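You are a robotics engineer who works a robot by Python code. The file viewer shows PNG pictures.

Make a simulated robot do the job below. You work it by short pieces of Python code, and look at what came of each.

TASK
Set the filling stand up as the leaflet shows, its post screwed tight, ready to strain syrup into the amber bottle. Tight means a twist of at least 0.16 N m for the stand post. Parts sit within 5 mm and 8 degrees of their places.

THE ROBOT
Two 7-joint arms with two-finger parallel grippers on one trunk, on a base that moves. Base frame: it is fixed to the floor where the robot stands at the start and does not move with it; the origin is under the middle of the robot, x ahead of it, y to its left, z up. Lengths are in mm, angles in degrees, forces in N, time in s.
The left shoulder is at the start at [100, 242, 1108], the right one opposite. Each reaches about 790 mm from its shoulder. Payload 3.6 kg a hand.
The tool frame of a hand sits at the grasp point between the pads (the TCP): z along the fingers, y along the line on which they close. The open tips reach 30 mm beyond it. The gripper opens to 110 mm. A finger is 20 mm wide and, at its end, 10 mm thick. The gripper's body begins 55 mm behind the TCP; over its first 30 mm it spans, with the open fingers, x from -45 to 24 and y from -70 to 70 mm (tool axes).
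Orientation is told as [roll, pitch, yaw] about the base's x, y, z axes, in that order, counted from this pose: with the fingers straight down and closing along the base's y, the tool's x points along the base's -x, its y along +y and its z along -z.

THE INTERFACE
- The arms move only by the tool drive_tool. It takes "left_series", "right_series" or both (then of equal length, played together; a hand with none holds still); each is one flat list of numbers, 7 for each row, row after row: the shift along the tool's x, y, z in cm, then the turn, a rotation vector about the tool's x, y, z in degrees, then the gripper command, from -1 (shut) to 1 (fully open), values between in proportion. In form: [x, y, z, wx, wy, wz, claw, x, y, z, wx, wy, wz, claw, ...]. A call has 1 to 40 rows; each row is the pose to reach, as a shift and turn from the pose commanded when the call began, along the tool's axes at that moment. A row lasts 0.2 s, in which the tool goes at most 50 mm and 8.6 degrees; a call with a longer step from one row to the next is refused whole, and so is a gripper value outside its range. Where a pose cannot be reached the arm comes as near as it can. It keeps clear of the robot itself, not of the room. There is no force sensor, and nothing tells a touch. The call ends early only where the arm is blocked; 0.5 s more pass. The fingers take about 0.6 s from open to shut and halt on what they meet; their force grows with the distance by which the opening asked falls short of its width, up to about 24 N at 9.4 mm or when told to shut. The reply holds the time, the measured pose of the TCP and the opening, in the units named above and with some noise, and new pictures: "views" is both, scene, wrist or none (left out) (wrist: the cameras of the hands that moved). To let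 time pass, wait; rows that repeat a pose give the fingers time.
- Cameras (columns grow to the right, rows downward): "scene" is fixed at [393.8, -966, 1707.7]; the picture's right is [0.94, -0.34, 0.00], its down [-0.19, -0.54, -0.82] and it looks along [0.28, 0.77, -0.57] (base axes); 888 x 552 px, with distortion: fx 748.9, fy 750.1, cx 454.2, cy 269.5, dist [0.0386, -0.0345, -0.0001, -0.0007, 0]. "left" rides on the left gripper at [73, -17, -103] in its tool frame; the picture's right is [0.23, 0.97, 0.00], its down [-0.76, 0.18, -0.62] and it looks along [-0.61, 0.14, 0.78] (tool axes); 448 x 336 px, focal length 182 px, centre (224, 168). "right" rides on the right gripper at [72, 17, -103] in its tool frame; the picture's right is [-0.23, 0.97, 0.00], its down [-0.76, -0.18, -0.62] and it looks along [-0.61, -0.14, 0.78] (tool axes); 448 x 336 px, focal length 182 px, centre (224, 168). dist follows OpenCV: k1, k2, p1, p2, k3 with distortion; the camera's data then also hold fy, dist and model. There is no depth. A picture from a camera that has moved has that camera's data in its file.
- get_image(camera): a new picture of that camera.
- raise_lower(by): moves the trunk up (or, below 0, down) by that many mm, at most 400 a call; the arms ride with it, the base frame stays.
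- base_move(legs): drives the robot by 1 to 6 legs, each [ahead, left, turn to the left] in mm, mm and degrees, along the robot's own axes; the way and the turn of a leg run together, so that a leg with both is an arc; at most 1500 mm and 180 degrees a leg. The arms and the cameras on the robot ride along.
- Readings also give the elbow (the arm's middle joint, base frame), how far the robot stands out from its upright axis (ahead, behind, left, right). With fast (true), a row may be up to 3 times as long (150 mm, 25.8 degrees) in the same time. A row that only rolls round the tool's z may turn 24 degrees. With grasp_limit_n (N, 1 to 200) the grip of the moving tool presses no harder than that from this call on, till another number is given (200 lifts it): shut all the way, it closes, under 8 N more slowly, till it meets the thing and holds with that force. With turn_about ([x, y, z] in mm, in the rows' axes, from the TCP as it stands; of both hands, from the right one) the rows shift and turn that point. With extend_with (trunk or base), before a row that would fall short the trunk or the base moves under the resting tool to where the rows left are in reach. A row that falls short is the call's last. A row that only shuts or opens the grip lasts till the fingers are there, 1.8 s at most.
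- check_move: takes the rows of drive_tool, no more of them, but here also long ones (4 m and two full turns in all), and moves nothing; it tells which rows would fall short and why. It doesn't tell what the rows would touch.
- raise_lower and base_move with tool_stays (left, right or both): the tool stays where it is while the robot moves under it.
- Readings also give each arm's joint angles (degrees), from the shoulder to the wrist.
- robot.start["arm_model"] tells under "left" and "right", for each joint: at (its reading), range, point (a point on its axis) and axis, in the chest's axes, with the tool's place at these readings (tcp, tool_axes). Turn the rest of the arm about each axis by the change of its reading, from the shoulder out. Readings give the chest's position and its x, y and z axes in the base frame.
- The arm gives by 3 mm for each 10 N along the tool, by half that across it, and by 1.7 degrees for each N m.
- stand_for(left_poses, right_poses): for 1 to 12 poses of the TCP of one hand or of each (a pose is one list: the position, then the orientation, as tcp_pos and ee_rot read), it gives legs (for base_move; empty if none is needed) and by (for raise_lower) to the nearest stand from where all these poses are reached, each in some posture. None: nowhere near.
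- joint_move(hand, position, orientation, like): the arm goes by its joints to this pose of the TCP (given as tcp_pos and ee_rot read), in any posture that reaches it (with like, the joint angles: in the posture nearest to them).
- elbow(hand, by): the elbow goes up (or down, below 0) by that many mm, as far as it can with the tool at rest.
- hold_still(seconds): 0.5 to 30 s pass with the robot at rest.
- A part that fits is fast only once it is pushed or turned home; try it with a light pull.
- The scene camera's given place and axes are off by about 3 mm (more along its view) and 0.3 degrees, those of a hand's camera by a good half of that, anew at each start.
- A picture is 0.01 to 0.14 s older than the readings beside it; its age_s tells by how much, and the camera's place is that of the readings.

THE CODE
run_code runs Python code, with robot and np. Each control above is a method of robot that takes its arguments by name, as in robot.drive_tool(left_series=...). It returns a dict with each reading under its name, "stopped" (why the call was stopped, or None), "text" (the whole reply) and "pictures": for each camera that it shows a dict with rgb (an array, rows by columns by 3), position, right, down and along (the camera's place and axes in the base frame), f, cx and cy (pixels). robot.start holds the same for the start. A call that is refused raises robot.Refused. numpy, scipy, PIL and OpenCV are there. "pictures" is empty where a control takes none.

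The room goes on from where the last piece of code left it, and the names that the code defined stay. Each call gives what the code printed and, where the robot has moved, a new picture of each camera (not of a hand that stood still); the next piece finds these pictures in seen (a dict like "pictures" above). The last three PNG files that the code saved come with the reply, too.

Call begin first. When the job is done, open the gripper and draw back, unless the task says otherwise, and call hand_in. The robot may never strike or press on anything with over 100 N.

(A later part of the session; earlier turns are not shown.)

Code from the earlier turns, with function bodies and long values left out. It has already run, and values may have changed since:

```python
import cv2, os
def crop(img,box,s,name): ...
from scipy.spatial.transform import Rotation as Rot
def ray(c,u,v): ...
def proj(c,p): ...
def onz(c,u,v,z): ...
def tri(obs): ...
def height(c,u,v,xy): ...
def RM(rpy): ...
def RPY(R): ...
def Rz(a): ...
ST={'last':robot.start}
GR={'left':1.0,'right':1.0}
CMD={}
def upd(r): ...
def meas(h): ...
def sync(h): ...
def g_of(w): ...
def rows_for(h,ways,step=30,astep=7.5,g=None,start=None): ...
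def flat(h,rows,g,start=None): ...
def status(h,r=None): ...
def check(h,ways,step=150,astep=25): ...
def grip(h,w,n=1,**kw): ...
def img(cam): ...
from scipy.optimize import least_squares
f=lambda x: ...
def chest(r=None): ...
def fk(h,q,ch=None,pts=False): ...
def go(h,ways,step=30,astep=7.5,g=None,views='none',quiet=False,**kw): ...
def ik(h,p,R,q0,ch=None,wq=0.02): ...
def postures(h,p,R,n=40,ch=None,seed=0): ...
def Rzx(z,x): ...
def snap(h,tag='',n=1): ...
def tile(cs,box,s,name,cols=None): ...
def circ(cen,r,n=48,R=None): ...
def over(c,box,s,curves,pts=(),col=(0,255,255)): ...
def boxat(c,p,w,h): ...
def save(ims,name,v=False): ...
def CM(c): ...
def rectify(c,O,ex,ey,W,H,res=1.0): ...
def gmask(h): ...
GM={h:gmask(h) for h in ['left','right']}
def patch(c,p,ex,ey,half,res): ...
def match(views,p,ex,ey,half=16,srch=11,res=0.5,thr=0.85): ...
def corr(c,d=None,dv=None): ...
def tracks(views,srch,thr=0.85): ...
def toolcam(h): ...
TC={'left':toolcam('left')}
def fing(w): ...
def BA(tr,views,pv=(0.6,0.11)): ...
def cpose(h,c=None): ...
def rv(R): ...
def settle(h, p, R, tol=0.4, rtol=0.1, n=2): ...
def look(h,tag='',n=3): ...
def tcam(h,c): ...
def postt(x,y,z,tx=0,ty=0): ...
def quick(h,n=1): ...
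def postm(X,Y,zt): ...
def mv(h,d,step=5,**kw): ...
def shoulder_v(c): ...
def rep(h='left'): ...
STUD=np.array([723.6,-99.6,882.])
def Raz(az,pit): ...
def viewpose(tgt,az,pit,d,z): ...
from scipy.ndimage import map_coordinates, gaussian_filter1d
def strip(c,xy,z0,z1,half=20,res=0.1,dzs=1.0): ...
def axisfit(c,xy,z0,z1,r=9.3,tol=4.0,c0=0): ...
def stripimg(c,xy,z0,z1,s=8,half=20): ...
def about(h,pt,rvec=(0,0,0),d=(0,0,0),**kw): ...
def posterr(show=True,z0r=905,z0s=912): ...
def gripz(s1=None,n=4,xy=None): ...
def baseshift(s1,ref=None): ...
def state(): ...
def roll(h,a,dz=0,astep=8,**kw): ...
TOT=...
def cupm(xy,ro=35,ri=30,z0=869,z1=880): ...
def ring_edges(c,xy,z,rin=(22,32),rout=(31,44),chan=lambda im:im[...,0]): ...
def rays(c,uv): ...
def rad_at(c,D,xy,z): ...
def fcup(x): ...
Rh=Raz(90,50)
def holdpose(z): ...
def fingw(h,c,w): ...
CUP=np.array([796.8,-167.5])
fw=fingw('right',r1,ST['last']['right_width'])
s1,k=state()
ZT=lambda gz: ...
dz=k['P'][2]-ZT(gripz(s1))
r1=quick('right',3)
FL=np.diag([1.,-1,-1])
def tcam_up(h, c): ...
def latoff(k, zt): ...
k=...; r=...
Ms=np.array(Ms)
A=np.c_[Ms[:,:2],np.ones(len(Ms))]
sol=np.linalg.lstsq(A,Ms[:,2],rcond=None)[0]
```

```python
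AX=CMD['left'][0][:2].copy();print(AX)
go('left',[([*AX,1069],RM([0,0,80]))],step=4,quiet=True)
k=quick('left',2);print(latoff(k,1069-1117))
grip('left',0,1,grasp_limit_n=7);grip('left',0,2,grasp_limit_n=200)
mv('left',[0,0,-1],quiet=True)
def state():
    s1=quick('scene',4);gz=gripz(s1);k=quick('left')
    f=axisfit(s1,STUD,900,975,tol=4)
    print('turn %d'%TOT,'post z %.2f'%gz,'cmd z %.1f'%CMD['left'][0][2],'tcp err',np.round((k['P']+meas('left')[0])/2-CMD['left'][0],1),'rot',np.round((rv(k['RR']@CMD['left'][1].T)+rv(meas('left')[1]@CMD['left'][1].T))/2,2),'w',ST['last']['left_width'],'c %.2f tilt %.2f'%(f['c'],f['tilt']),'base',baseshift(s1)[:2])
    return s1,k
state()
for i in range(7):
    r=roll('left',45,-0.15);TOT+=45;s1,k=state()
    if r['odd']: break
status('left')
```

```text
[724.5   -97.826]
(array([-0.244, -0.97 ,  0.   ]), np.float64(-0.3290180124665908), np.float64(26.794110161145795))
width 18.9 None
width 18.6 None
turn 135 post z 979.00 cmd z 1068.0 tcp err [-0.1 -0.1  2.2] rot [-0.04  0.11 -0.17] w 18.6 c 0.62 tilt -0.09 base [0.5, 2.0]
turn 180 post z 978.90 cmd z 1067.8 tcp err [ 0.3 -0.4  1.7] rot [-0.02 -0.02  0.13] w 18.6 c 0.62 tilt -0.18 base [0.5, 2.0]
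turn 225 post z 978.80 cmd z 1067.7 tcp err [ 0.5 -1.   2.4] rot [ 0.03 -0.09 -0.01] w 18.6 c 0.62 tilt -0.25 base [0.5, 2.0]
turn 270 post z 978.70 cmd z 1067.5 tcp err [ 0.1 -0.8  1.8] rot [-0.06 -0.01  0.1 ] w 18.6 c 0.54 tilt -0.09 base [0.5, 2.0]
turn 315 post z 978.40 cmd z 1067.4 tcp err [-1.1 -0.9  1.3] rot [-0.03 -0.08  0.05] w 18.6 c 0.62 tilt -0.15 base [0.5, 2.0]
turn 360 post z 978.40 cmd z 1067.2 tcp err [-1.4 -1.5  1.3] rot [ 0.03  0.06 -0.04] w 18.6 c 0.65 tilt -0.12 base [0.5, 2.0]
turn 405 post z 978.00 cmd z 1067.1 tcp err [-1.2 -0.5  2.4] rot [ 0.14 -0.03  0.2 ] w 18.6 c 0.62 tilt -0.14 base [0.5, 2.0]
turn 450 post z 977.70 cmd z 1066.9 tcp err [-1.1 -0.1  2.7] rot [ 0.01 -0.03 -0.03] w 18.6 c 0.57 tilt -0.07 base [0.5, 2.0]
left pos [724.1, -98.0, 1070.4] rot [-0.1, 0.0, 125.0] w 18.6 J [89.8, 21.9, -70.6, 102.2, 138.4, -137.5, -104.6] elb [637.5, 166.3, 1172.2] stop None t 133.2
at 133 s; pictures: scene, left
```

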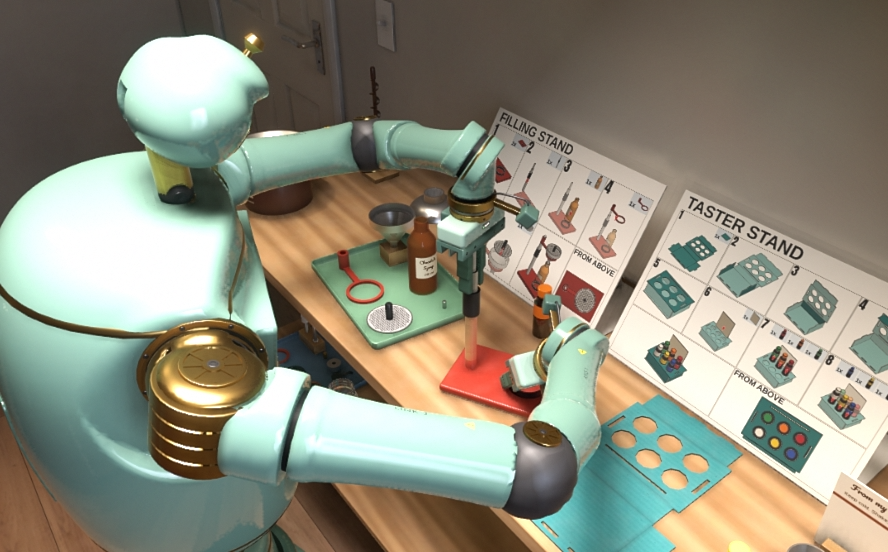

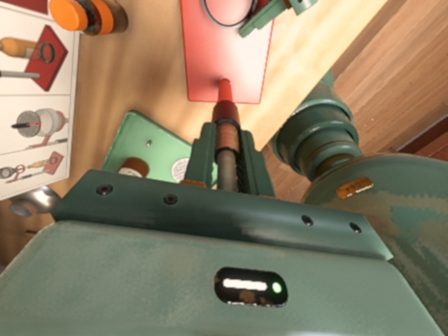

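```python
def camdelta(k1,k2,h='left'):
    g1=cv2.cvtColor(k1['rgb'],cv2.COLOR_RGB2GRAY).astype(np.float32);g2=cv2.cvtColor(k2['rgb'],cv2.COLOR_RGB2GRAY).astype(np.float32)
    m=cv2.erode(GM[h],np.ones((9,9),np.uint8)).copy();m[60:,180:280]=0;m[100:,140:310]=0
    g2*=g1[m>0].mean()/g2[m>0].mean()
    g1=g1.clip(0,255).astype(np.uint8);g2=g2.clip(0,255).astype(np.uint8)
    p=cv2.goodFeaturesToTrack(g1,300,0.01,5,mask=m)
    q,st,_=cv2.calcOpticalFlowPyrLK(g1,g2,p,None,winSize=(11,11),maxLevel=2,criteria=(3,50,0.001))
    p=p[st[:,0]>0,0]+0.5;q=q[st[:,0]>0,0]+0.5
    Xs=[];Q=[]
    for a_,b_ in zip(p,q):
        o,d=ray(k1,*a_)
        if d[2]>-0.15: continue
        x=o+d*(865-o[2])/d[2];n_=x[0]*0.947+x[1]*0.32
        if n_<520: x=o+d*(250-o[2])/d[2]
        elif n_>870: x=o+d*((871-0.554*850)-(o@[0.947,0.32,-0.554]))/(d@[0.947,0.32,-0.554])
        Xs.append(x);Q.append(b_)
    Xs=np.array(Xs);Q=np.array(Q);Pp=k1['P']
    def f(x):
        Rm=Rot.from_rotvec(np.radians(x[3:])).as_matrix();c=dict(k1)
        c['position']=Pp+Rm@(k1['position']-Pp)+x[:3]
        for a_ in ['right','down','along']: c[a_]=Rm@k1[a_]
        return (proj(c,Xs)-Q).ravel()
    s=least_squares(f,np.zeros(6),loss='cauchy',f_scale=0.1)
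    return s.x,len(Xs),np.median(np.abs(s.fun))
def release(w=40):
    k1=quick('left',4);a1=meas('left')[1]
    grip('left',w,3)
    k2=quick('left',4);d,n,e_=camdelta(k1,k2)
    print('spring: shift',d[:3],'rot',d[3:],'n',n,'res %.2f'%e_,'=> twist %.3f Nm'%(-d[5]/1.7),'| readings',rv(meas('left')[1]@a1.T),rv(k2['RR']@k1['RR'].T))
    return d
release()
r1=quick('right',5);s1=quick('scene',5)
GAP=[(r1,s1)]
save([stripimg(r1,[724,-98],850,910,12),stripimg(s1,[724,-98],850,910,12)],'a.png')
```

```text
width 39.8 None
spring: shift [-0.025 -1.26  -1.545] rot [-0.004 -0.019 -0.222] n 133 res 0.07 => twist 0.130 Nm | readings [-0.   0.  -0.1] [ 0.034  0.091 -0.008]
at 134 s; pictures: scene, left, a.png
```

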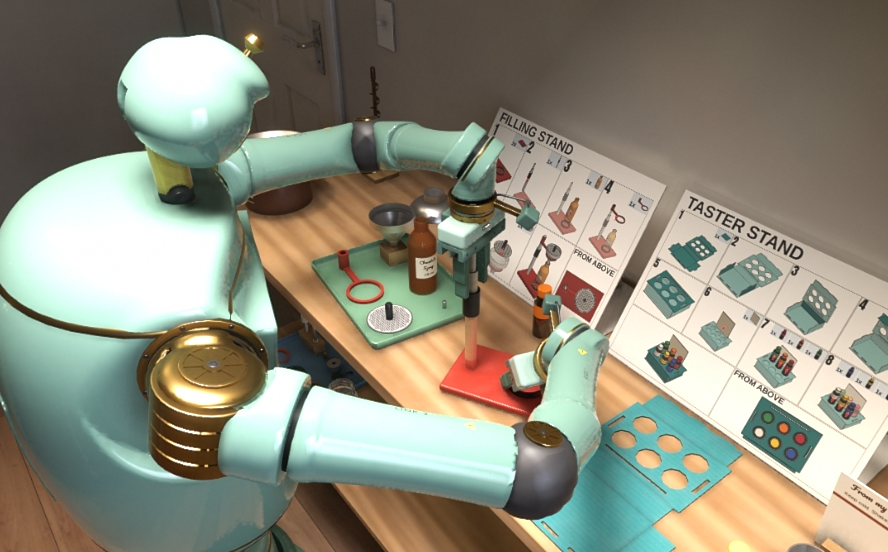

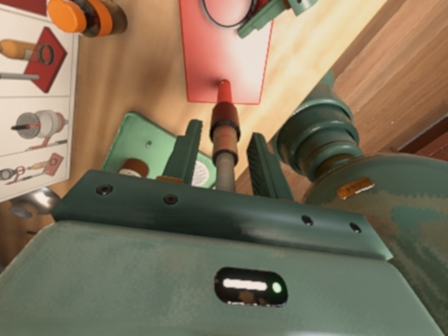

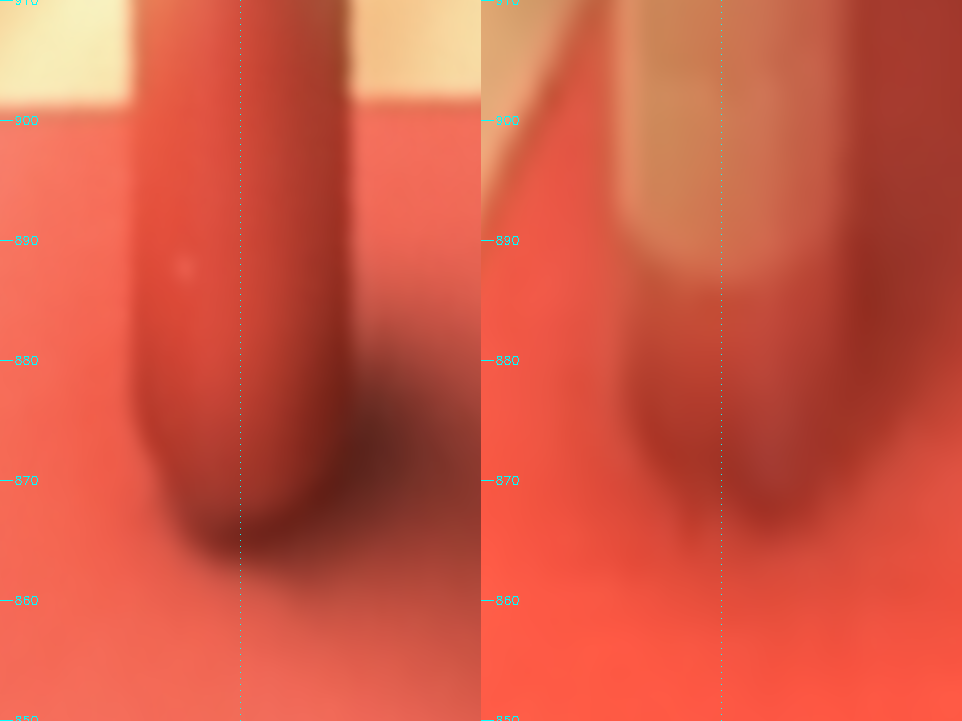

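```python
r=roll('left',-315);
go('left',[([*AX,1067.5],RM([0,0,80]))],step=4,quiet=True)
k=quick('left',2);print(latoff(k,1067.5-1115.7))
def regrip():
    grip('left',0,1,grasp_limit_n=7);grip('left',0,2,grasp_limit_n=200)
regrip()
state()
for i in range(3):
    r=roll('left',45,-0.19);TOT+=45;s1,k=state()
    if r['odd']: break
release()
```

```text
(array([-0.244, -0.97 ,  0.   ]), np.float64(-0.3743953069151286), np.float64(26.56812801662157))
width 19.1 None
width 18.8 None
turn 450 post z 977.90 cmd z 1067.5 tcp err [-0.7 -2.3 -0.7] rot [-0.16  0.15  0.04] w 18.8 c 0.61 tilt -0.07 base [0.5, 2.0]
turn 495 post z 977.90 cmd z 1067.3 tcp err [-0.5 -1.  -0.2] rot [-0.01  0.14 -0.33] w 18.8 c 0.64 tilt -0.16 base [0.5, 2.0]
turn 540 post z 977.70 cmd z 1067.1 tcp err [-0.7 -0.  -1.3] rot [ 0.05  0.12 -0.13] w 18.8 c 0.64 tilt -0.19 base [0.5, 2.5]
turn 585 post z 977.50 cmd z 1066.9 tcp err [-0.8  0.  -0.9] rot [ 0.14  0.04 -0.23] w 18.8 c 0.59 tilt -0.04 base [0.5, 2.5]
width 39.8 None
spring: shift [ 0.443 -0.639 -0.944] rot [-0.023 -0.016 -0.145] n 140 res 0.05 => twist 0.086 Nm | readings [-0.057  0.082  0.   ] [ 0.074 -0.098  0.057]
at 152 s; pictures: scene, left
```

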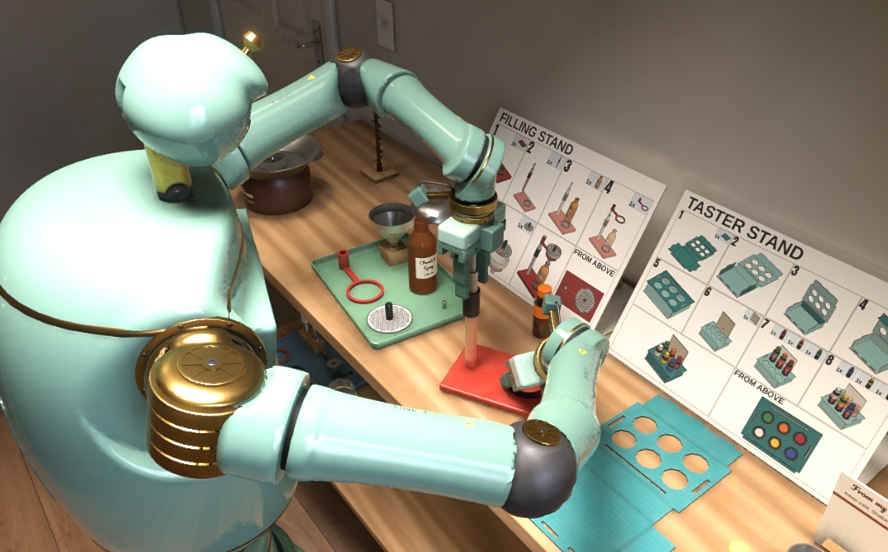

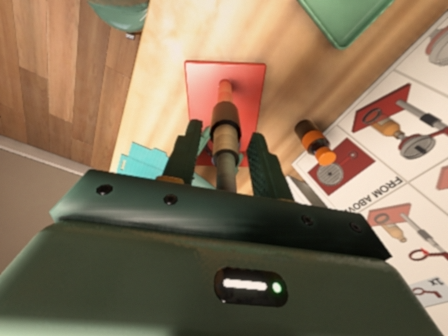

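```python
def release(w=32):
    k1=quick('left',4);a1=meas('left')[1]
    grip('left',w,3)
    k2=quick('left',4);d,n,e_=camdelta(k1,k2)
    net=d[5]-np.degrees((d[:2]@[0.405,0.914])/420)
    print('   spring: shift',d[:3],'rot',d[3:],'res %.2f'%e_,'=> twist raw %.3f net %.3f Nm'%(-d[5]/1.7,-net/1.7),'post z %.2f'%gripz(n=8))
    return -net/1.7
def grip(h,w,n=1,**kw):
    GR[h]=g_of(w)
    r=upd(robot.drive_tool(**{h+'_series':[0,0,0,0,0,0,GR[h]]*n},**kw))
    if r['stopped']: print(r['text'])
    return r[h+'_width']
for i in range(4):
    regrip();r=roll('left',45,-0.19);TOT+=45;s1,k=state();tq=release()
    if r['odd'] or tq>0.13: break
```

```text
turn 630 post z 977.40 cmd z 1066.7 tcp err [-0.5 -0.2 -0.9] rot [-0.28  0.04 -0.17] w 18.7 c 0.65 tilt -0.11 base [0.5, 2.5]
   spring: shift [0.886 0.075 0.332] rot [ 0.037 -0.004 -0.173] res 0.08 => twist raw 0.102 net 0.136 Nm post z 977.40
at 157 s; pictures: scene, left
```

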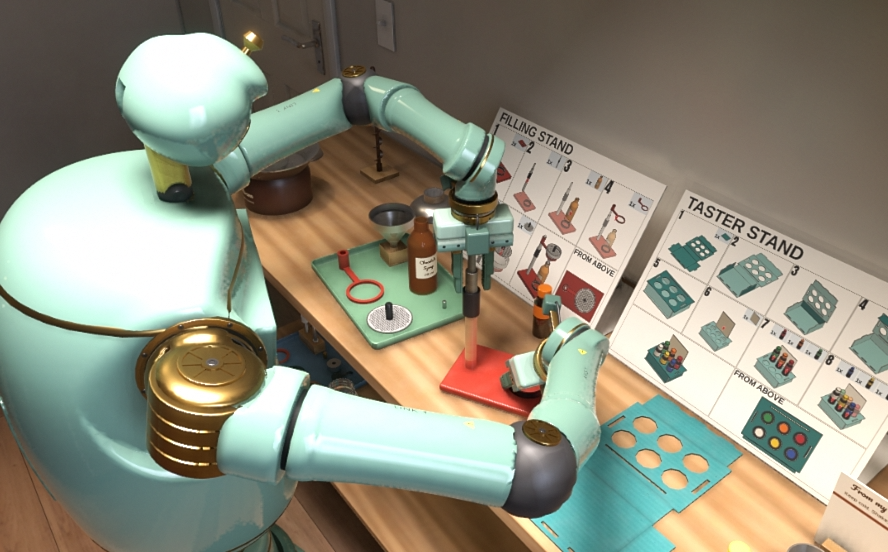

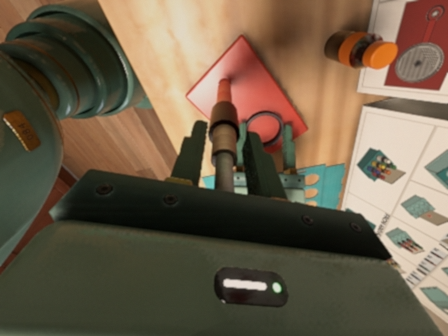

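```python
regrip();print('no turn');release()
regrip();roll('left',-10);TOT-=10;print('back 10');release()
regrip();roll('left',10);TOT+=10;print('on 10');release()
regrip();print('no turn');release()
```

```text
no turn
   spring: shift [ 0.377 -0.049 -0.442] rot [0.016 0.005 0.016] res 0.04 => twist raw -0.009 net -0.001 Nm post z 977.40
back 10
   spring: shift [ 1.454 -0.666  0.732] rot [0.046 0.021 0.094] res 0.07 => twist raw -0.055 net -0.057 Nm post z 977.40
on 10
   spring: shift [ 1.171 -0.732 -0.525] rot [ 0.063 -0.029 -0.157] res 0.07 => twist raw 0.092 net 0.077 Nm post z 977.30
no turn
   spring: shift [ 0.938  0.206 -0.539] rot [-0.017  0.025 -0.026] res 0.06 => twist raw 0.015 net 0.061 Nm post z 977.40
at 171 s; pictures: scene
```

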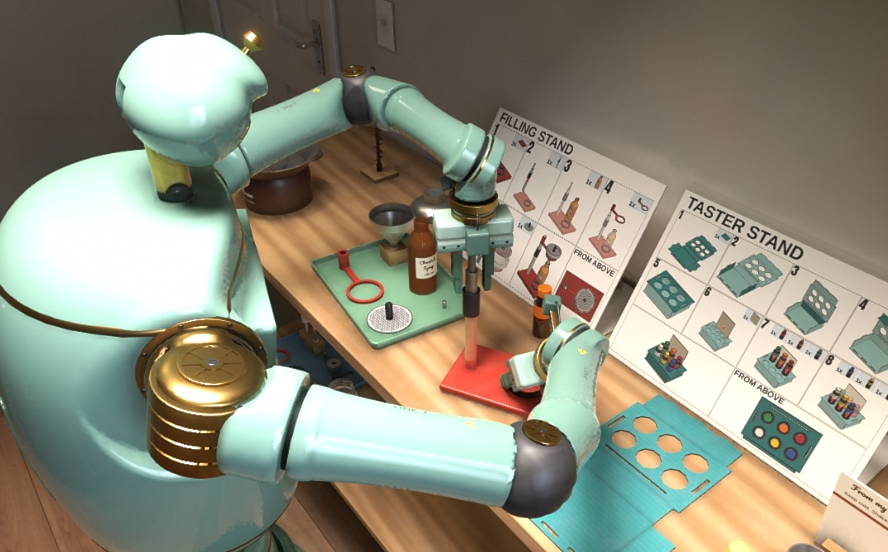

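```python
def release(w=32):
    k1=quick('left',4)
    grip('left',w,3)
    k2=quick('left',4);d,n,e_=camdelta(k1,k2)
    print('   spring: shift',d[:3],'rot',d[3:],'res %.2f'%e_,'=> twist %.3f Nm'%(-d[5]/1.7),'post z %.2f'%gripz(n=8))
    return -d[5]/1.7
for i in range(3):
    regrip();r=roll('left',45,-0.19);TOT+=45;s1,k=state();tq=release()
    if r['odd'] or tq>0.16: break
print(RPY(CMD['left'][1]))
```

```text
turn 675 post z 977.30 cmd z 1066.5 tcp err [-0.4 -0.2 -1. ] rot [-0.09  0.13  0.09] w 18.3 c 0.68 tilt -0.21 base [1.0, 2.0]
   spring: shift [1.641 1.287 1.956] rot [-0.342  0.34   0.048] res 0.14 => twist -0.028 Nm post z 977.30
turn 720 post z 977.20 cmd z 1066.4 tcp err [ 0.3 -0.9  1. ] rot [0.09 0.04 0.12] w 18.6 c 0.64 tilt -0.14 base [1.0, 2.0]
   spring: shift [ 0.635 -1.191 -1.563] rot [-0.024  0.163 -0.147] res 0.11 => twist 0.087 Nm post z 977.20
turn 765 post z 977.20 cmd z 1066.2 tcp err [ 0.1 -1.8  0.7] rot [-0.2  -0.26  0.21] w 18.5 c 0.61 tilt -0.18 base [1.0, 2.0]
   spring: shift [-0.829  0.495 -1.545] rot [-0.009 -0.019 -0.147] res 0.07 => twist 0.087 Nm post z 977.10
[  0.   0. 125.]
at 186 s; pictures: scene, left
```

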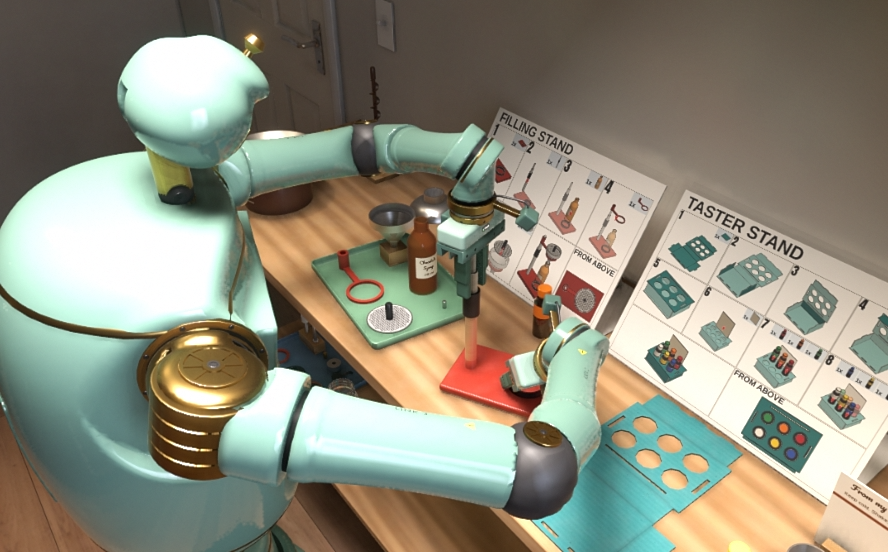

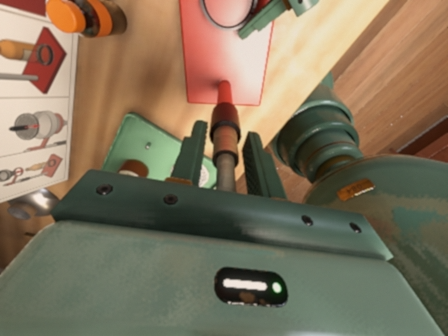

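```python
r1=quick('right',6);k=quick('left',6);s1=quick('scene',6)
def enh(im,g=0.6): return (255*(im/255.)**g).astype(np.uint8)
A=cv2.resize(enh(r1['rgb'][0:110,0:160]),None,fx=6,fy=6,interpolation=cv2.INTER_CUBIC)
B=cv2.resize(enh(k['rgb'][70:180,200:255]),None,fx=6,fy=6,interpolation=cv2.INTER_CUBIC)
save([A,B],'a.png')
save([stripimg(GAP[0][0],[724,-98],850,1010,6),stripimg({**GAP[0][0],'rgb':r1['rgb']},[724,-98],850,1010,6),stripimg(GAP[0][1],[724,-98],850,1010,6),stripimg(s1,[724,-98],850,1010,6)],'b.png')
```

```text
at 186 s; pictures: a.png, b.png
```

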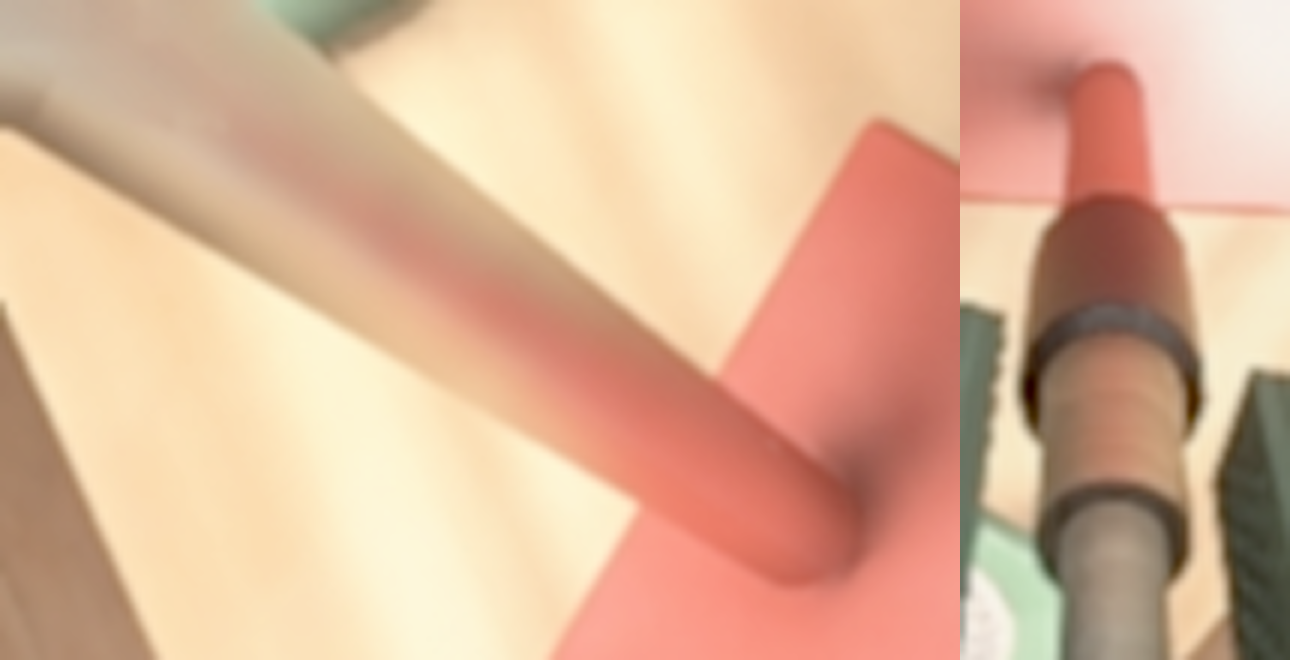

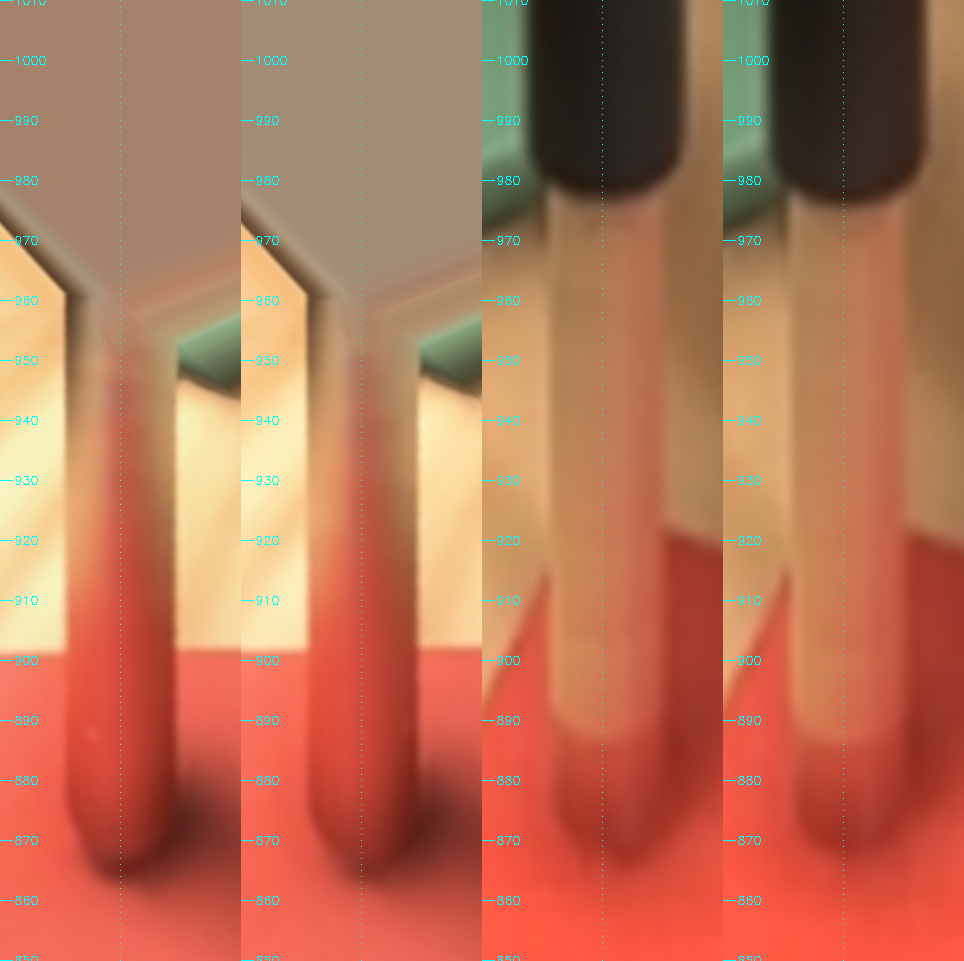

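```python
def gripz(s1=None,n=4,xy=None):
    s1=s1 or quick('scene',n)
    im,ls,zs,lat=strip(s1,[724,-98],967,987,half=5,res=0.5,dzs=0.1)
    g=(im[...,0].mean(1)/255)**2.2;lo=g[:30].mean();hi=g[-40:].mean()
    return float(967+0.1*np.sum((g-lo)/(hi-lo)))
print(gripz(GAP[0][1]),gripz(s1))
grip('left',40,2)
r=roll('left',-315);
go('left',[([*AX,1066.2],RM([0,0,80]))],step=4,quiet=True)
for i in range(7):
    regrip();r=roll('left',45,-0.19);TOT+=45;s1,k=state();tq=release()
    if r['odd'] or tq>0.16: break
print(RPY(CMD['left'][1]))
```

```text
975.2094156228075 974.6894691772738
turn 810 post z 974.47 cmd z 1066.0 tcp err [-0.4 -0.  -0.5] rot [ 0.08  0.13 -0.16] w 18.3 c 0.68 tilt -0.15 base [1.0, 2.0]
   spring: shift [ 0.897  0.079 -0.615] rot [ 0.006  0.086 -0.143] res 0.11 => twist 0.084 Nm post z 974.32
turn 855 post z 974.28 cmd z 1065.8 tcp err [-0.3 -0.9 -1.4] rot [ 0.09  0.08 -0.3 ] w 18.2 c 0.70 tilt -0.17 base [1.0, 2.0]
   spring: shift [ 0.419 -1.306  0.207] rot [-0.066 -0.069 -0.011] res 0.06 => twist 0.006 Nm post z 974.43
turn 900 post z 974.16 cmd z 1065.6 tcp err [-0.1 -0.7 -0.8] rot [-0.02 -0.01 -0.31] w 18.6 c 0.61 tilt -0.05 base [1.0, 2.0]
   spring: shift [-0.354 -0.878  0.321] rot [ 0.007  0.003 -0.069] res 0.03 => twist 0.041 Nm post z 974.33
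turn 945 post z 974.32 cmd z 1065.4 tcp err [-0.  -2.   0.8] rot [ 0.09  0.07 -0.03] w 18.5 c 0.67 tilt -0.15 base [1.0, 2.0]
   spring: shift [ 0.523  0.773 -1.514] rot [ 0.055 -0.017 -0.151] res 0.08 => twist 0.089 Nm post z 974.14
turn 990 post z 974.04 cmd z 1065.2 tcp err [ 0.9 -0.9 -2.4] rot [0.05 0.09 0.01] w 18.6 c 0.64 tilt -0.07 base [1.0, 2.0]
   spring: shift [-0.2   -0.403  0.48 ] rot [-0.097  0.043 -0.067] res 0.12 => twist 0.040 Nm post z 974.15
turn 1035 post z 974.05 cmd z 1065.1 tcp err [ 1.  -0.8 -1.8] rot [ 0.09  0.01 -0.07] w 18.5 c 0.69 tilt -0.14 base [1.0, 2.0]
   spring: shift [-0.031  0.336  0.047] rot [ 0.     0.006 -0.204] res 0.06 => twist 0.120 Nm post z 974.05
turn 1080 post z 974.07 cmd z 1064.9 tcp err [ 0.4 -0.4 -1.1] rot [-0.18 -0.14 -0.19] w 18.7 c 0.66 tilt -0.23 base [1.0, 2.0]
   spring: shift [-0.652  0.411 -0.38 ] rot [ 0.005  0.004 -0.056] res 0.05 => twist 0.033 Nm post z 974.01
[  0.   0. 125.]
at 228 s; pictures: scene
```

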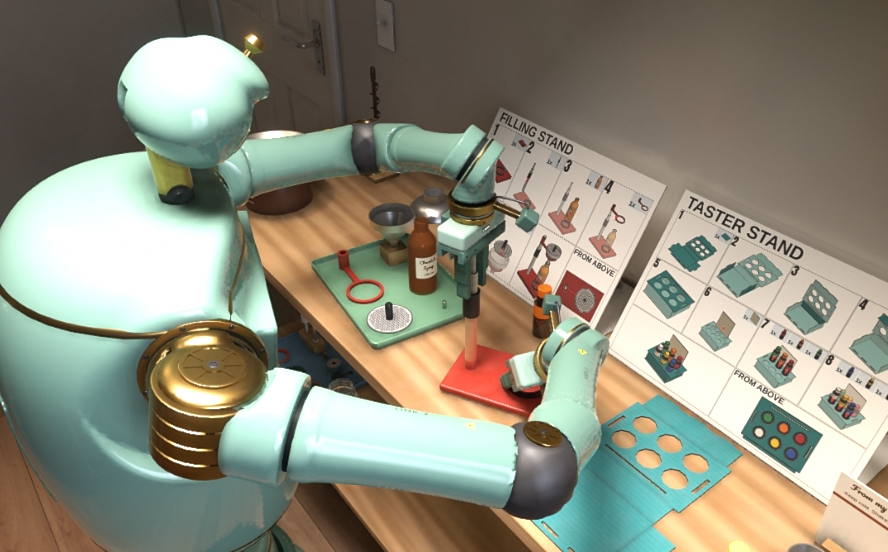

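```python
def gz_all(s1):
    out=[]
    for (za,zb,sg) in [(968,986,1),(1018,1036,-1)]:
        im,ls,zs,lat=strip(s1,[724,-98],za,zb,half=7,res=0.5,dzs=0.05)
        g=im[...,0];d=sg*gaussian_filter1d(g,20,axis=0,order=1,mode='nearest');d=np.clip(d,0,None)**2
        out.append(float(np.mean((d*zs[:,None]).sum(0)/d.sum(0))))
    return out
s1=quick('scene',8);r1=quick('right',6);GAP.append((r1,s1))
print(gz_all(GAP[0][1]),gz_all(s1))
save([stripimg(x[1],[724,-98],960,1050,10) for x in GAP]+[stripimg({**GAP[0][0],'rgb':x[0]['rgb']},[724,-98],840,930,10) for x in GAP],'a.png')
```

```text
[976.7799968354149, 1026.8978949099846] [974.8052671572439, 1027.1878062044746]
at 228 s; pictures: a.png
```

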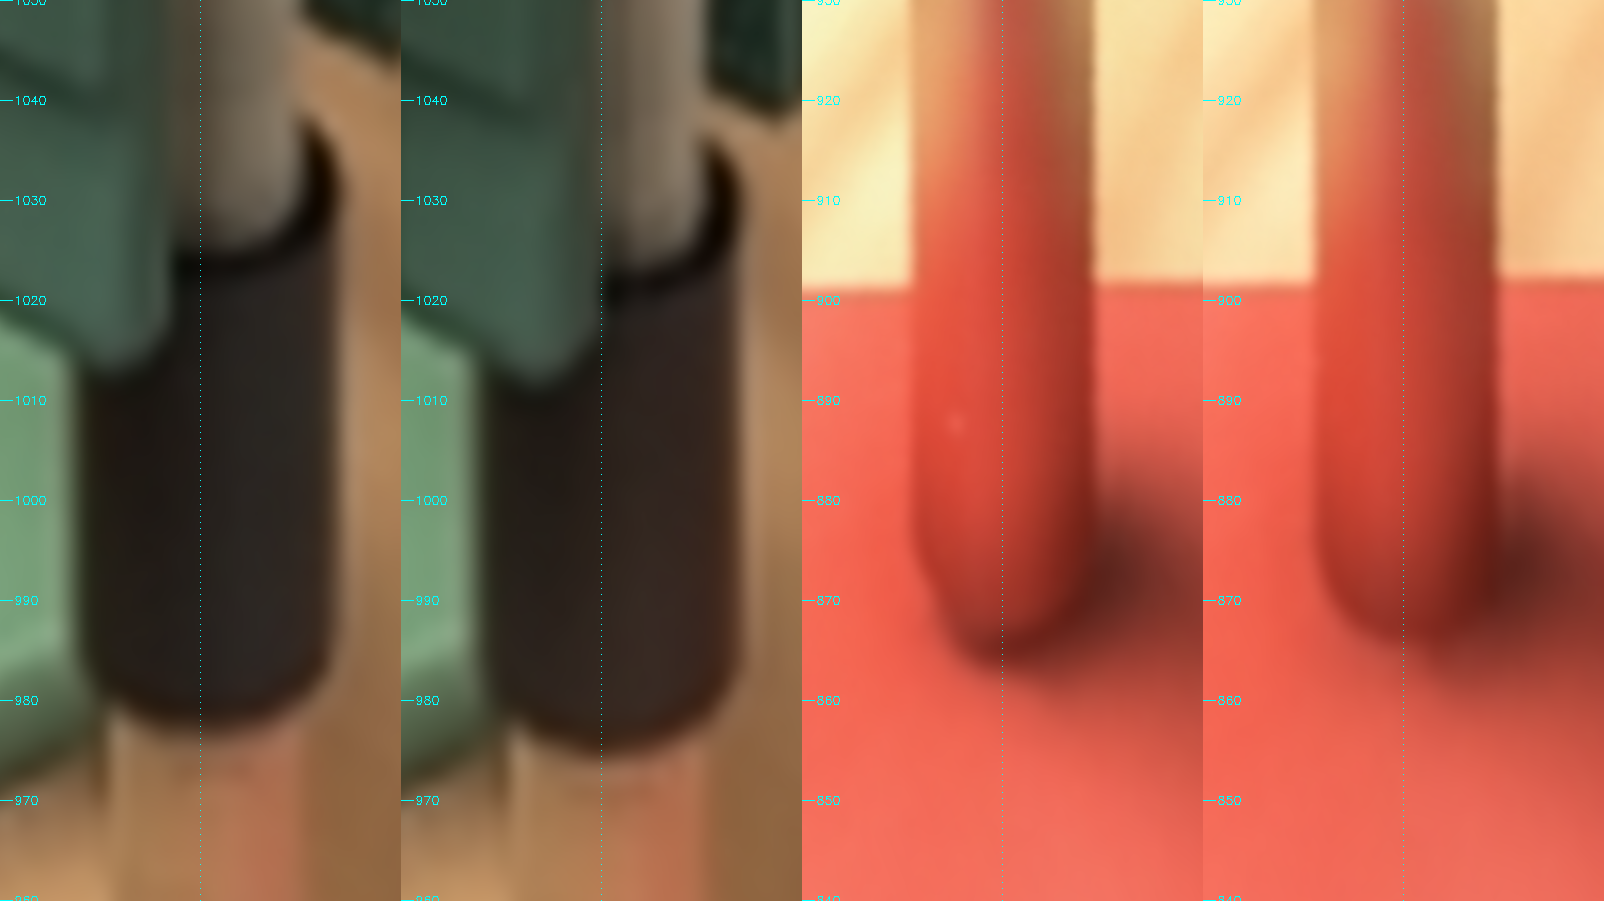

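```python
def gripz(s1=None,n=4,xy=None): return gz_all(s1 or quick('scene',n))[0]
grip('left',40,2)
r=roll('left',-300);
go('left',[([*AX,1065.0],RM([0,0,65]))],step=4,quiet=True)
for i in range(7):
    regrip();r=roll('left',30,-0.1);TOT+=30;s1,k=state();tq=release()
    if r['odd'] or tq>0.19: break
print(RPY(CMD['left'][1]))
```

```text
turn 1110 post z 974.70 cmd z 1064.9 tcp err [-0.2 -0.5 -1.2] rot [-0.03  0.03 -0.26] w 18.6 c 0.68 tilt -0.14 base [1.0, 2.0]
   spring: shift [-0.006 -0.011  0.072] rot [-0.023  0.063  0.028] res 0.06 => twist -0.017 Nm post z 974.66
turn 1140 post z 974.52 cmd z 1064.8 tcp err [-0.6 -0.7 -0.9] rot [ 0.03 -0.26  0.07] w 18.5 c 0.63 tilt -0.16 base [1.0, 2.0]
code56:7: RuntimeWarning: invalid value encountered in divide
  out.append(float(np.mean((d*zs[:,None]).sum(0)/d.sum(0))))
   spring: shift [-1.206 -0.781  0.85 ] rot [-0.016 -0.017 -0.192] res 0.13 => twist 0.113 Nm post z 974.57
turn 1170 post z 974.45 cmd z 1064.7 tcp err [ 0.2 -1.2 -1. ] rot [0.16 0.04 0.02] w 18.2 c 0.68 tilt -0.13 base [1.0, 2.0]
   spring: shift [ 0.416  0.033 -1.575] rot [-0.017  0.001 -0.115] res 0.06 => twist 0.068 Nm post z 974.52
turn 1200 post z 974.33 cmd z 1064.6 tcp err [ 0.1 -0.8 -2.5] rot [0.1  0.04 0.03] w 18.4 c 0.61 tilt -0.02 base [1.0, 2.0]
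   spring: shift [-0.103 -0.756  1.435] rot [-0.024 -0.033 -0.285] res 0.04 => twist 0.168 Nm post z 974.40
turn 1230 post z 974.37 cmd z 1064.5 tcp err [-0.3 -0.9 -0.4] rot [ 0.01 -0.16 -0.24] w 18.5 c 0.69 tilt -0.24 base [1.0, 2.0]
   spring: shift [-0.292  0.76  -0.136] rot [-0.003  0.02  -0.113] res 0.04 => twist 0.066 Nm post z 974.26
turn 1260 post z 974.21 cmd z 1064.4 tcp err [-0.2 -0.4  0.5] rot [-0.01 -0.05 -0.15] w 18.3 c 0.66 tilt -0.19 base [1.0, 2.0]
   spring: shift [-0.591  0.438 -0.437] rot [ 0.005  0.036 -0.151] res 0.06 => twist 0.089 Nm post z 974.18
turn 1290 post z 974.11 cmd z 1064.3 tcp err [-0.2 -0.8 -0.3] rot [ 0.12  0.04 -0.16] w 18.3 c 0.70 tilt -0.14 base [1.0, 2.0]
   spring: shift [ 0.12  -1.075 -0.352] rot [ 0.022  0.01  -0.214] res 0.11 => twist 0.126 Nm post z 974.11
[   0.    0. -145.]
at 268 s; pictures: scene, left
```

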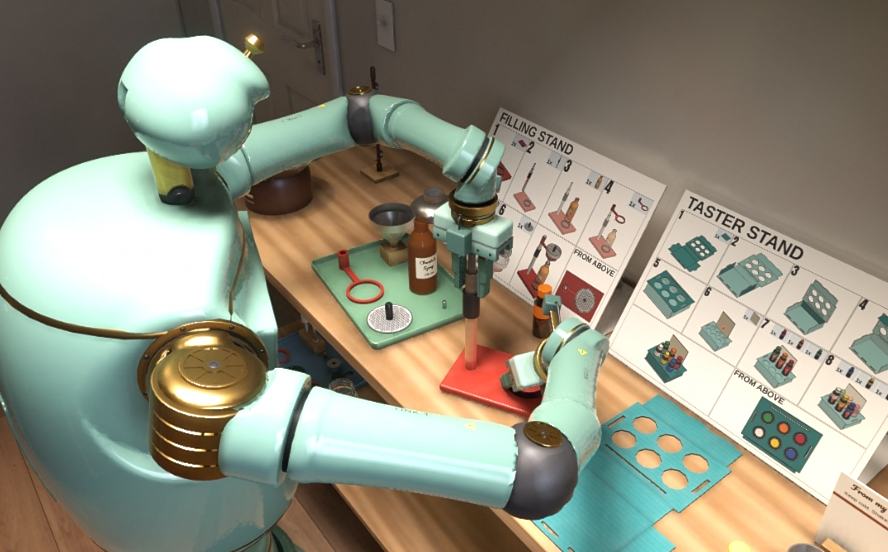

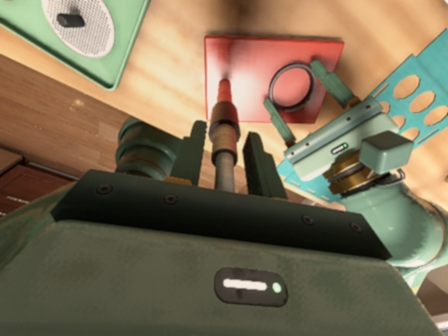

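```python
import warnings;warnings.filterwarnings('ignore')
for i in range(3):
    regrip();r=roll('left',30,-0.1);TOT+=30;s1,k=state();tq=release()
    if r['odd'] or tq>0.2: break
else:
    grip('left',40,2)
    r=roll('left',-300);
    go('left',[([*AX,1064.0],RM([0,0,65]))],step=4,quiet=True)
    for i in range(5):
        regrip();r=roll('left',30,-0.1);TOT+=30;s1,k=state();tq=release()
        if r['odd'] or tq>0.2: break
print(RPY(CMD['left'][1]))
```

```text
turn 1320 post z 974.03 cmd z 1064.2 tcp err [ 0.2 -1.  -0.6] rot [ 0.07  0.03 -0.02] w 18.3 c 0.70 tilt -0.11 base [1.0, 2.0]
   spring: shift [ 0.415 -0.12   0.881] rot [-0.017 -0.033 -0.041] res 0.12 => twist 0.024 Nm post z 974.03
turn 1350 post z 973.95 cmd z 1064.1 tcp err [ 0.9 -1.3 -0. ] rot [0.11 0.06 0.05] w 18.5 c 0.70 tilt -0.14 base [1.0, 2.0]
   spring: shift [-0.026 -1.005 -1.758] rot [-0.024 -0.062 -0.054] res 0.12 => twist 0.032 Nm post z 973.94
turn 1380 post z 973.83 cmd z 1064.0 tcp err [ 0.1 -1.3 -1.1] rot [-0.07 -0.02  0.1 ] w 18.6 c 0.68 tilt -0.10 base [1.0, 2.0]
   spring: shift [-0.447 -0.851  0.658] rot [-0.014  0.007 -0.082] res 0.05 => twist 0.048 Nm post z 973.82
turn 1410 post z 973.81 cmd z 1063.9 tcp err [-1.5 -1.   0.5] rot [ 0.11  0.13 -0.25] w 18.4 c 0.71 tilt -0.12 base [1.0, 2.0]
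   spring: shift [1.162 0.388 0.015] rot [ 0.008 -0.045 -0.09 ] res 0.14 => twist 0.053 Nm post z 973.68
turn 1440 post z 973.65 cmd z 1063.8 tcp err [0.7 0.1 0.1] rot [-0.03 -0.09  0.38] w 18.2 c 0.69 tilt -0.20 base [1.0, 2.0]
   spring: shift [-0.586  0.465 -0.993] rot [ 0.05   0.03  -0.516] res 0.12 => twist 0.304 Nm post z 973.60
[0. 0. 5.]
at 299 s; pictures: scene, left
```

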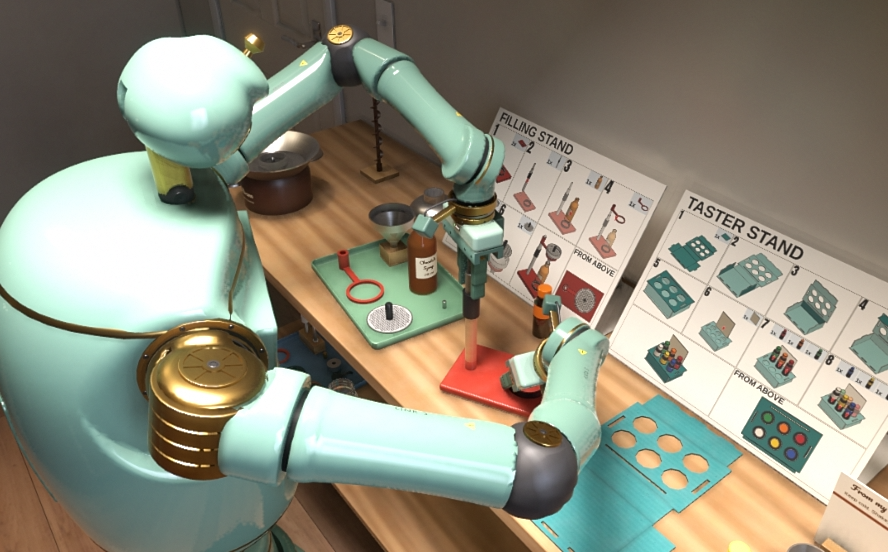

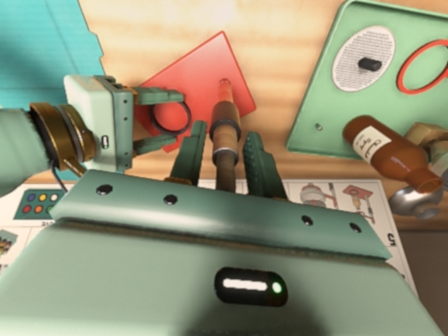

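```python
for i in range(2):
    regrip();r=roll('left',7,0,astep=2);TOT+=7;s1,k=state();tq=release()
status('right')
```

```text
turn 1447 post z 973.49 cmd z 1063.8 tcp err [ 0.5 -1.   0.8] rot [0.1  0.02 0.45] w 18.8 c 0.66 tilt -0.14 base [1.0, 2.0]
   spring: shift [-0.031  0.113  0.271] rot [ 0.014  0.056 -0.499] res 0.08 => twist 0.294 Nm post z 973.59
turn 1454 post z 973.61 cmd z 1063.8 tcp err [ 1.  -0.5 -0.6] rot [ 0.05  0.11 -0.03] w 18.5 c 0.69 tilt -0.14 base [1.0, 2.0]
   spring: shift [-0.221 -0.688  0.21 ] rot [-0.012 -0.001 -0.049] res 0.03 => twist 0.029 Nm post z 973.58
right pos [795.5, -179.2, 906.8] rot [0.0, 40.0, -89.7] w 65.8 J [83.5, 26.3, -96.9, 82.2, -85.1, 51.3, -61.1] elb [625.3, -523.4, 1128.1] stop None t 307.3
at 307 s; pictures: scene, left
```

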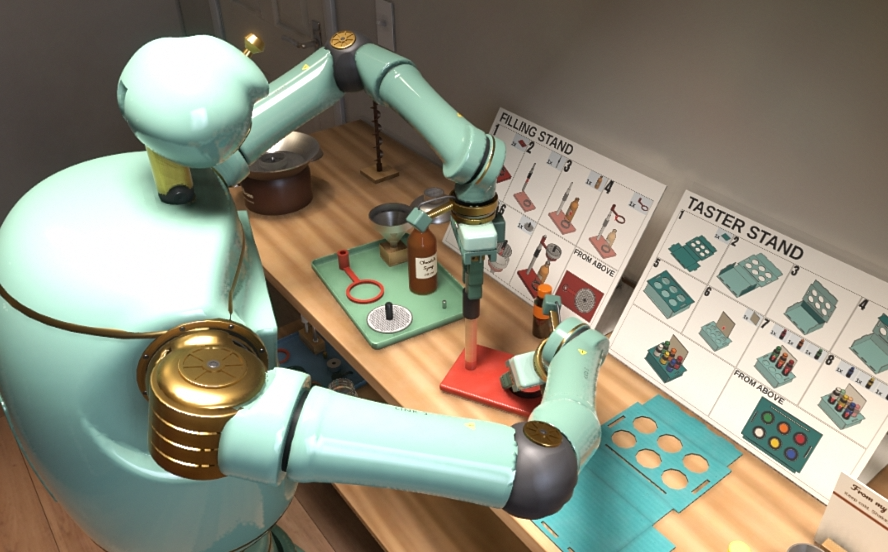

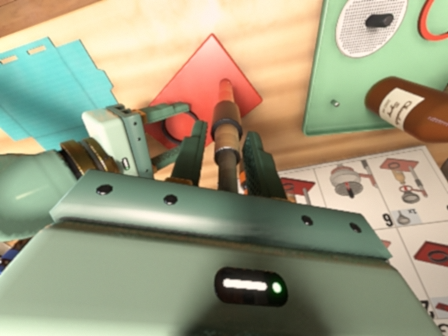

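```python
for a_ in (1.0,2.0,3.0):
    k0=quick('left',4)
    regrip();r=roll('left',a_,0,astep=0.5);TOT+=a_
    k1=quick('left',4);d,n,e_=camdelta(k0,k1);print('asked',a_,'hand turned %.2f'%-d[5],d[:3]);tq=release()
```

```text
asked 1.0 hand turned 0.71 [ 0.127  0.326 -0.336]
   spring: shift [-0.579 -0.523 -0.112] rot [-0.007 -0.    -0.167] res 0.04 => twist 0.098 Nm post z 973.59
asked 2.0 hand turned 1.81 [0.76  0.651 0.256]
   spring: shift [ 0.01  -0.966 -0.575] rot [-0.008  0.001 -0.551] res 0.05 => twist 0.324 Nm post z 973.59
asked 3.0 hand turned 2.42 [-0.714  1.1   -0.264]
   spring: shift [-0.325 -0.842  0.188] rot [-0.     0.05  -0.616] res 0.06 => twist 0.362 Nm post z 973.59
at 319 s; pictures: scene, left
```

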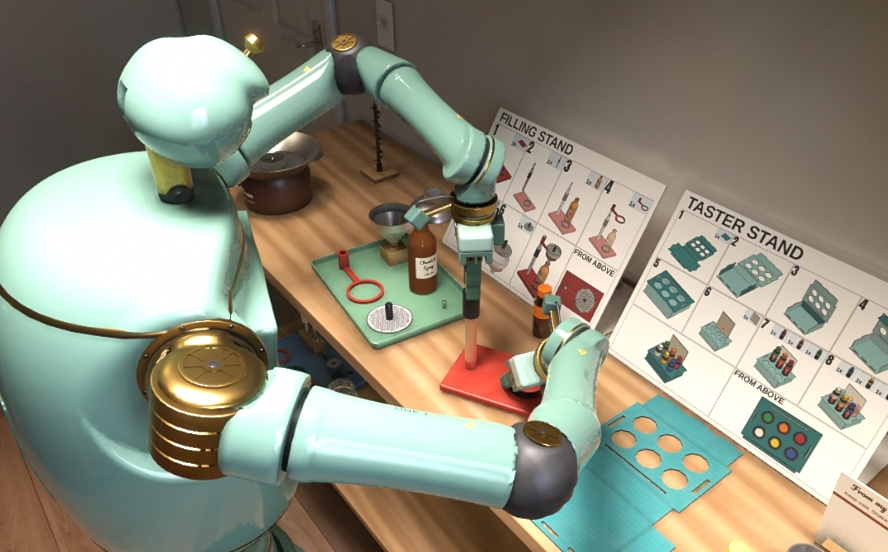

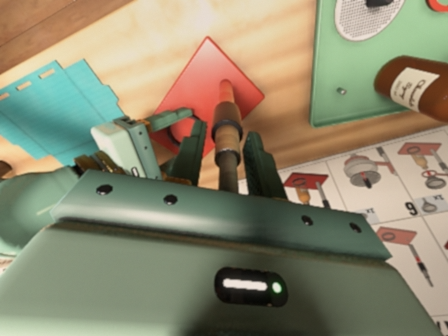

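```python
grip('left',44,2)
mv('left',[0,0,110],15)
grip('right',92,3)
mv('right',[0,-10,30],8,quiet=True)
go('right',[([800,-270,990],Raz(95,35)),([790,-330,1000],Raz(95,25))],step=20)
grip('right',110,2)
k=look('left');s1=look('scene');r1=look('right')
PX=np.array([724.3,-98.3])
save([over(k,boxat(k,[*PX,1000],120,150),5,postm(*PX,1112.5)+cupm(CUP,33.3,28.5,875,884)),over(s1,boxat(s1,[760,-130,990],140,150),5,postm(*PX,1112.5)+cupm(CUP,33.3,28.5,875,884))],'a.png')
```

```text
left pos [724.0, -99.5, 1173.8] rot [0.1, 0.2, -15.3] w 44.2 J [132.2, 20.9, -105.7, 94.9, 154.6, -103.9, 85.4] elb [592.9, 158.1, 1370.9] stop None t 322.3
   err [-0.5   -1.674 -0.   ] [ 0.149  0.167 -0.3  ] ["left joints allow a turn about the tool's z of: [300.0, -100.0]"]
right pos [790.9, -331.1, 1001.1] rot [-0.4, 65.1, -85.4] w 91.9 J [74.5, 50.3, -77.4, 83.5, -58.8, 72.9, -104.5] elb [550.2, -631.4, 1126.7] stop None t 326.9
   err [ 0.9 -1.1  1.1] [ 0.086  0.177 -0.037] ["right joints allow a turn about the tool's z of: [310.0, -70.0]"]
at 329 s; pictures: scene, right, left, a.png
```

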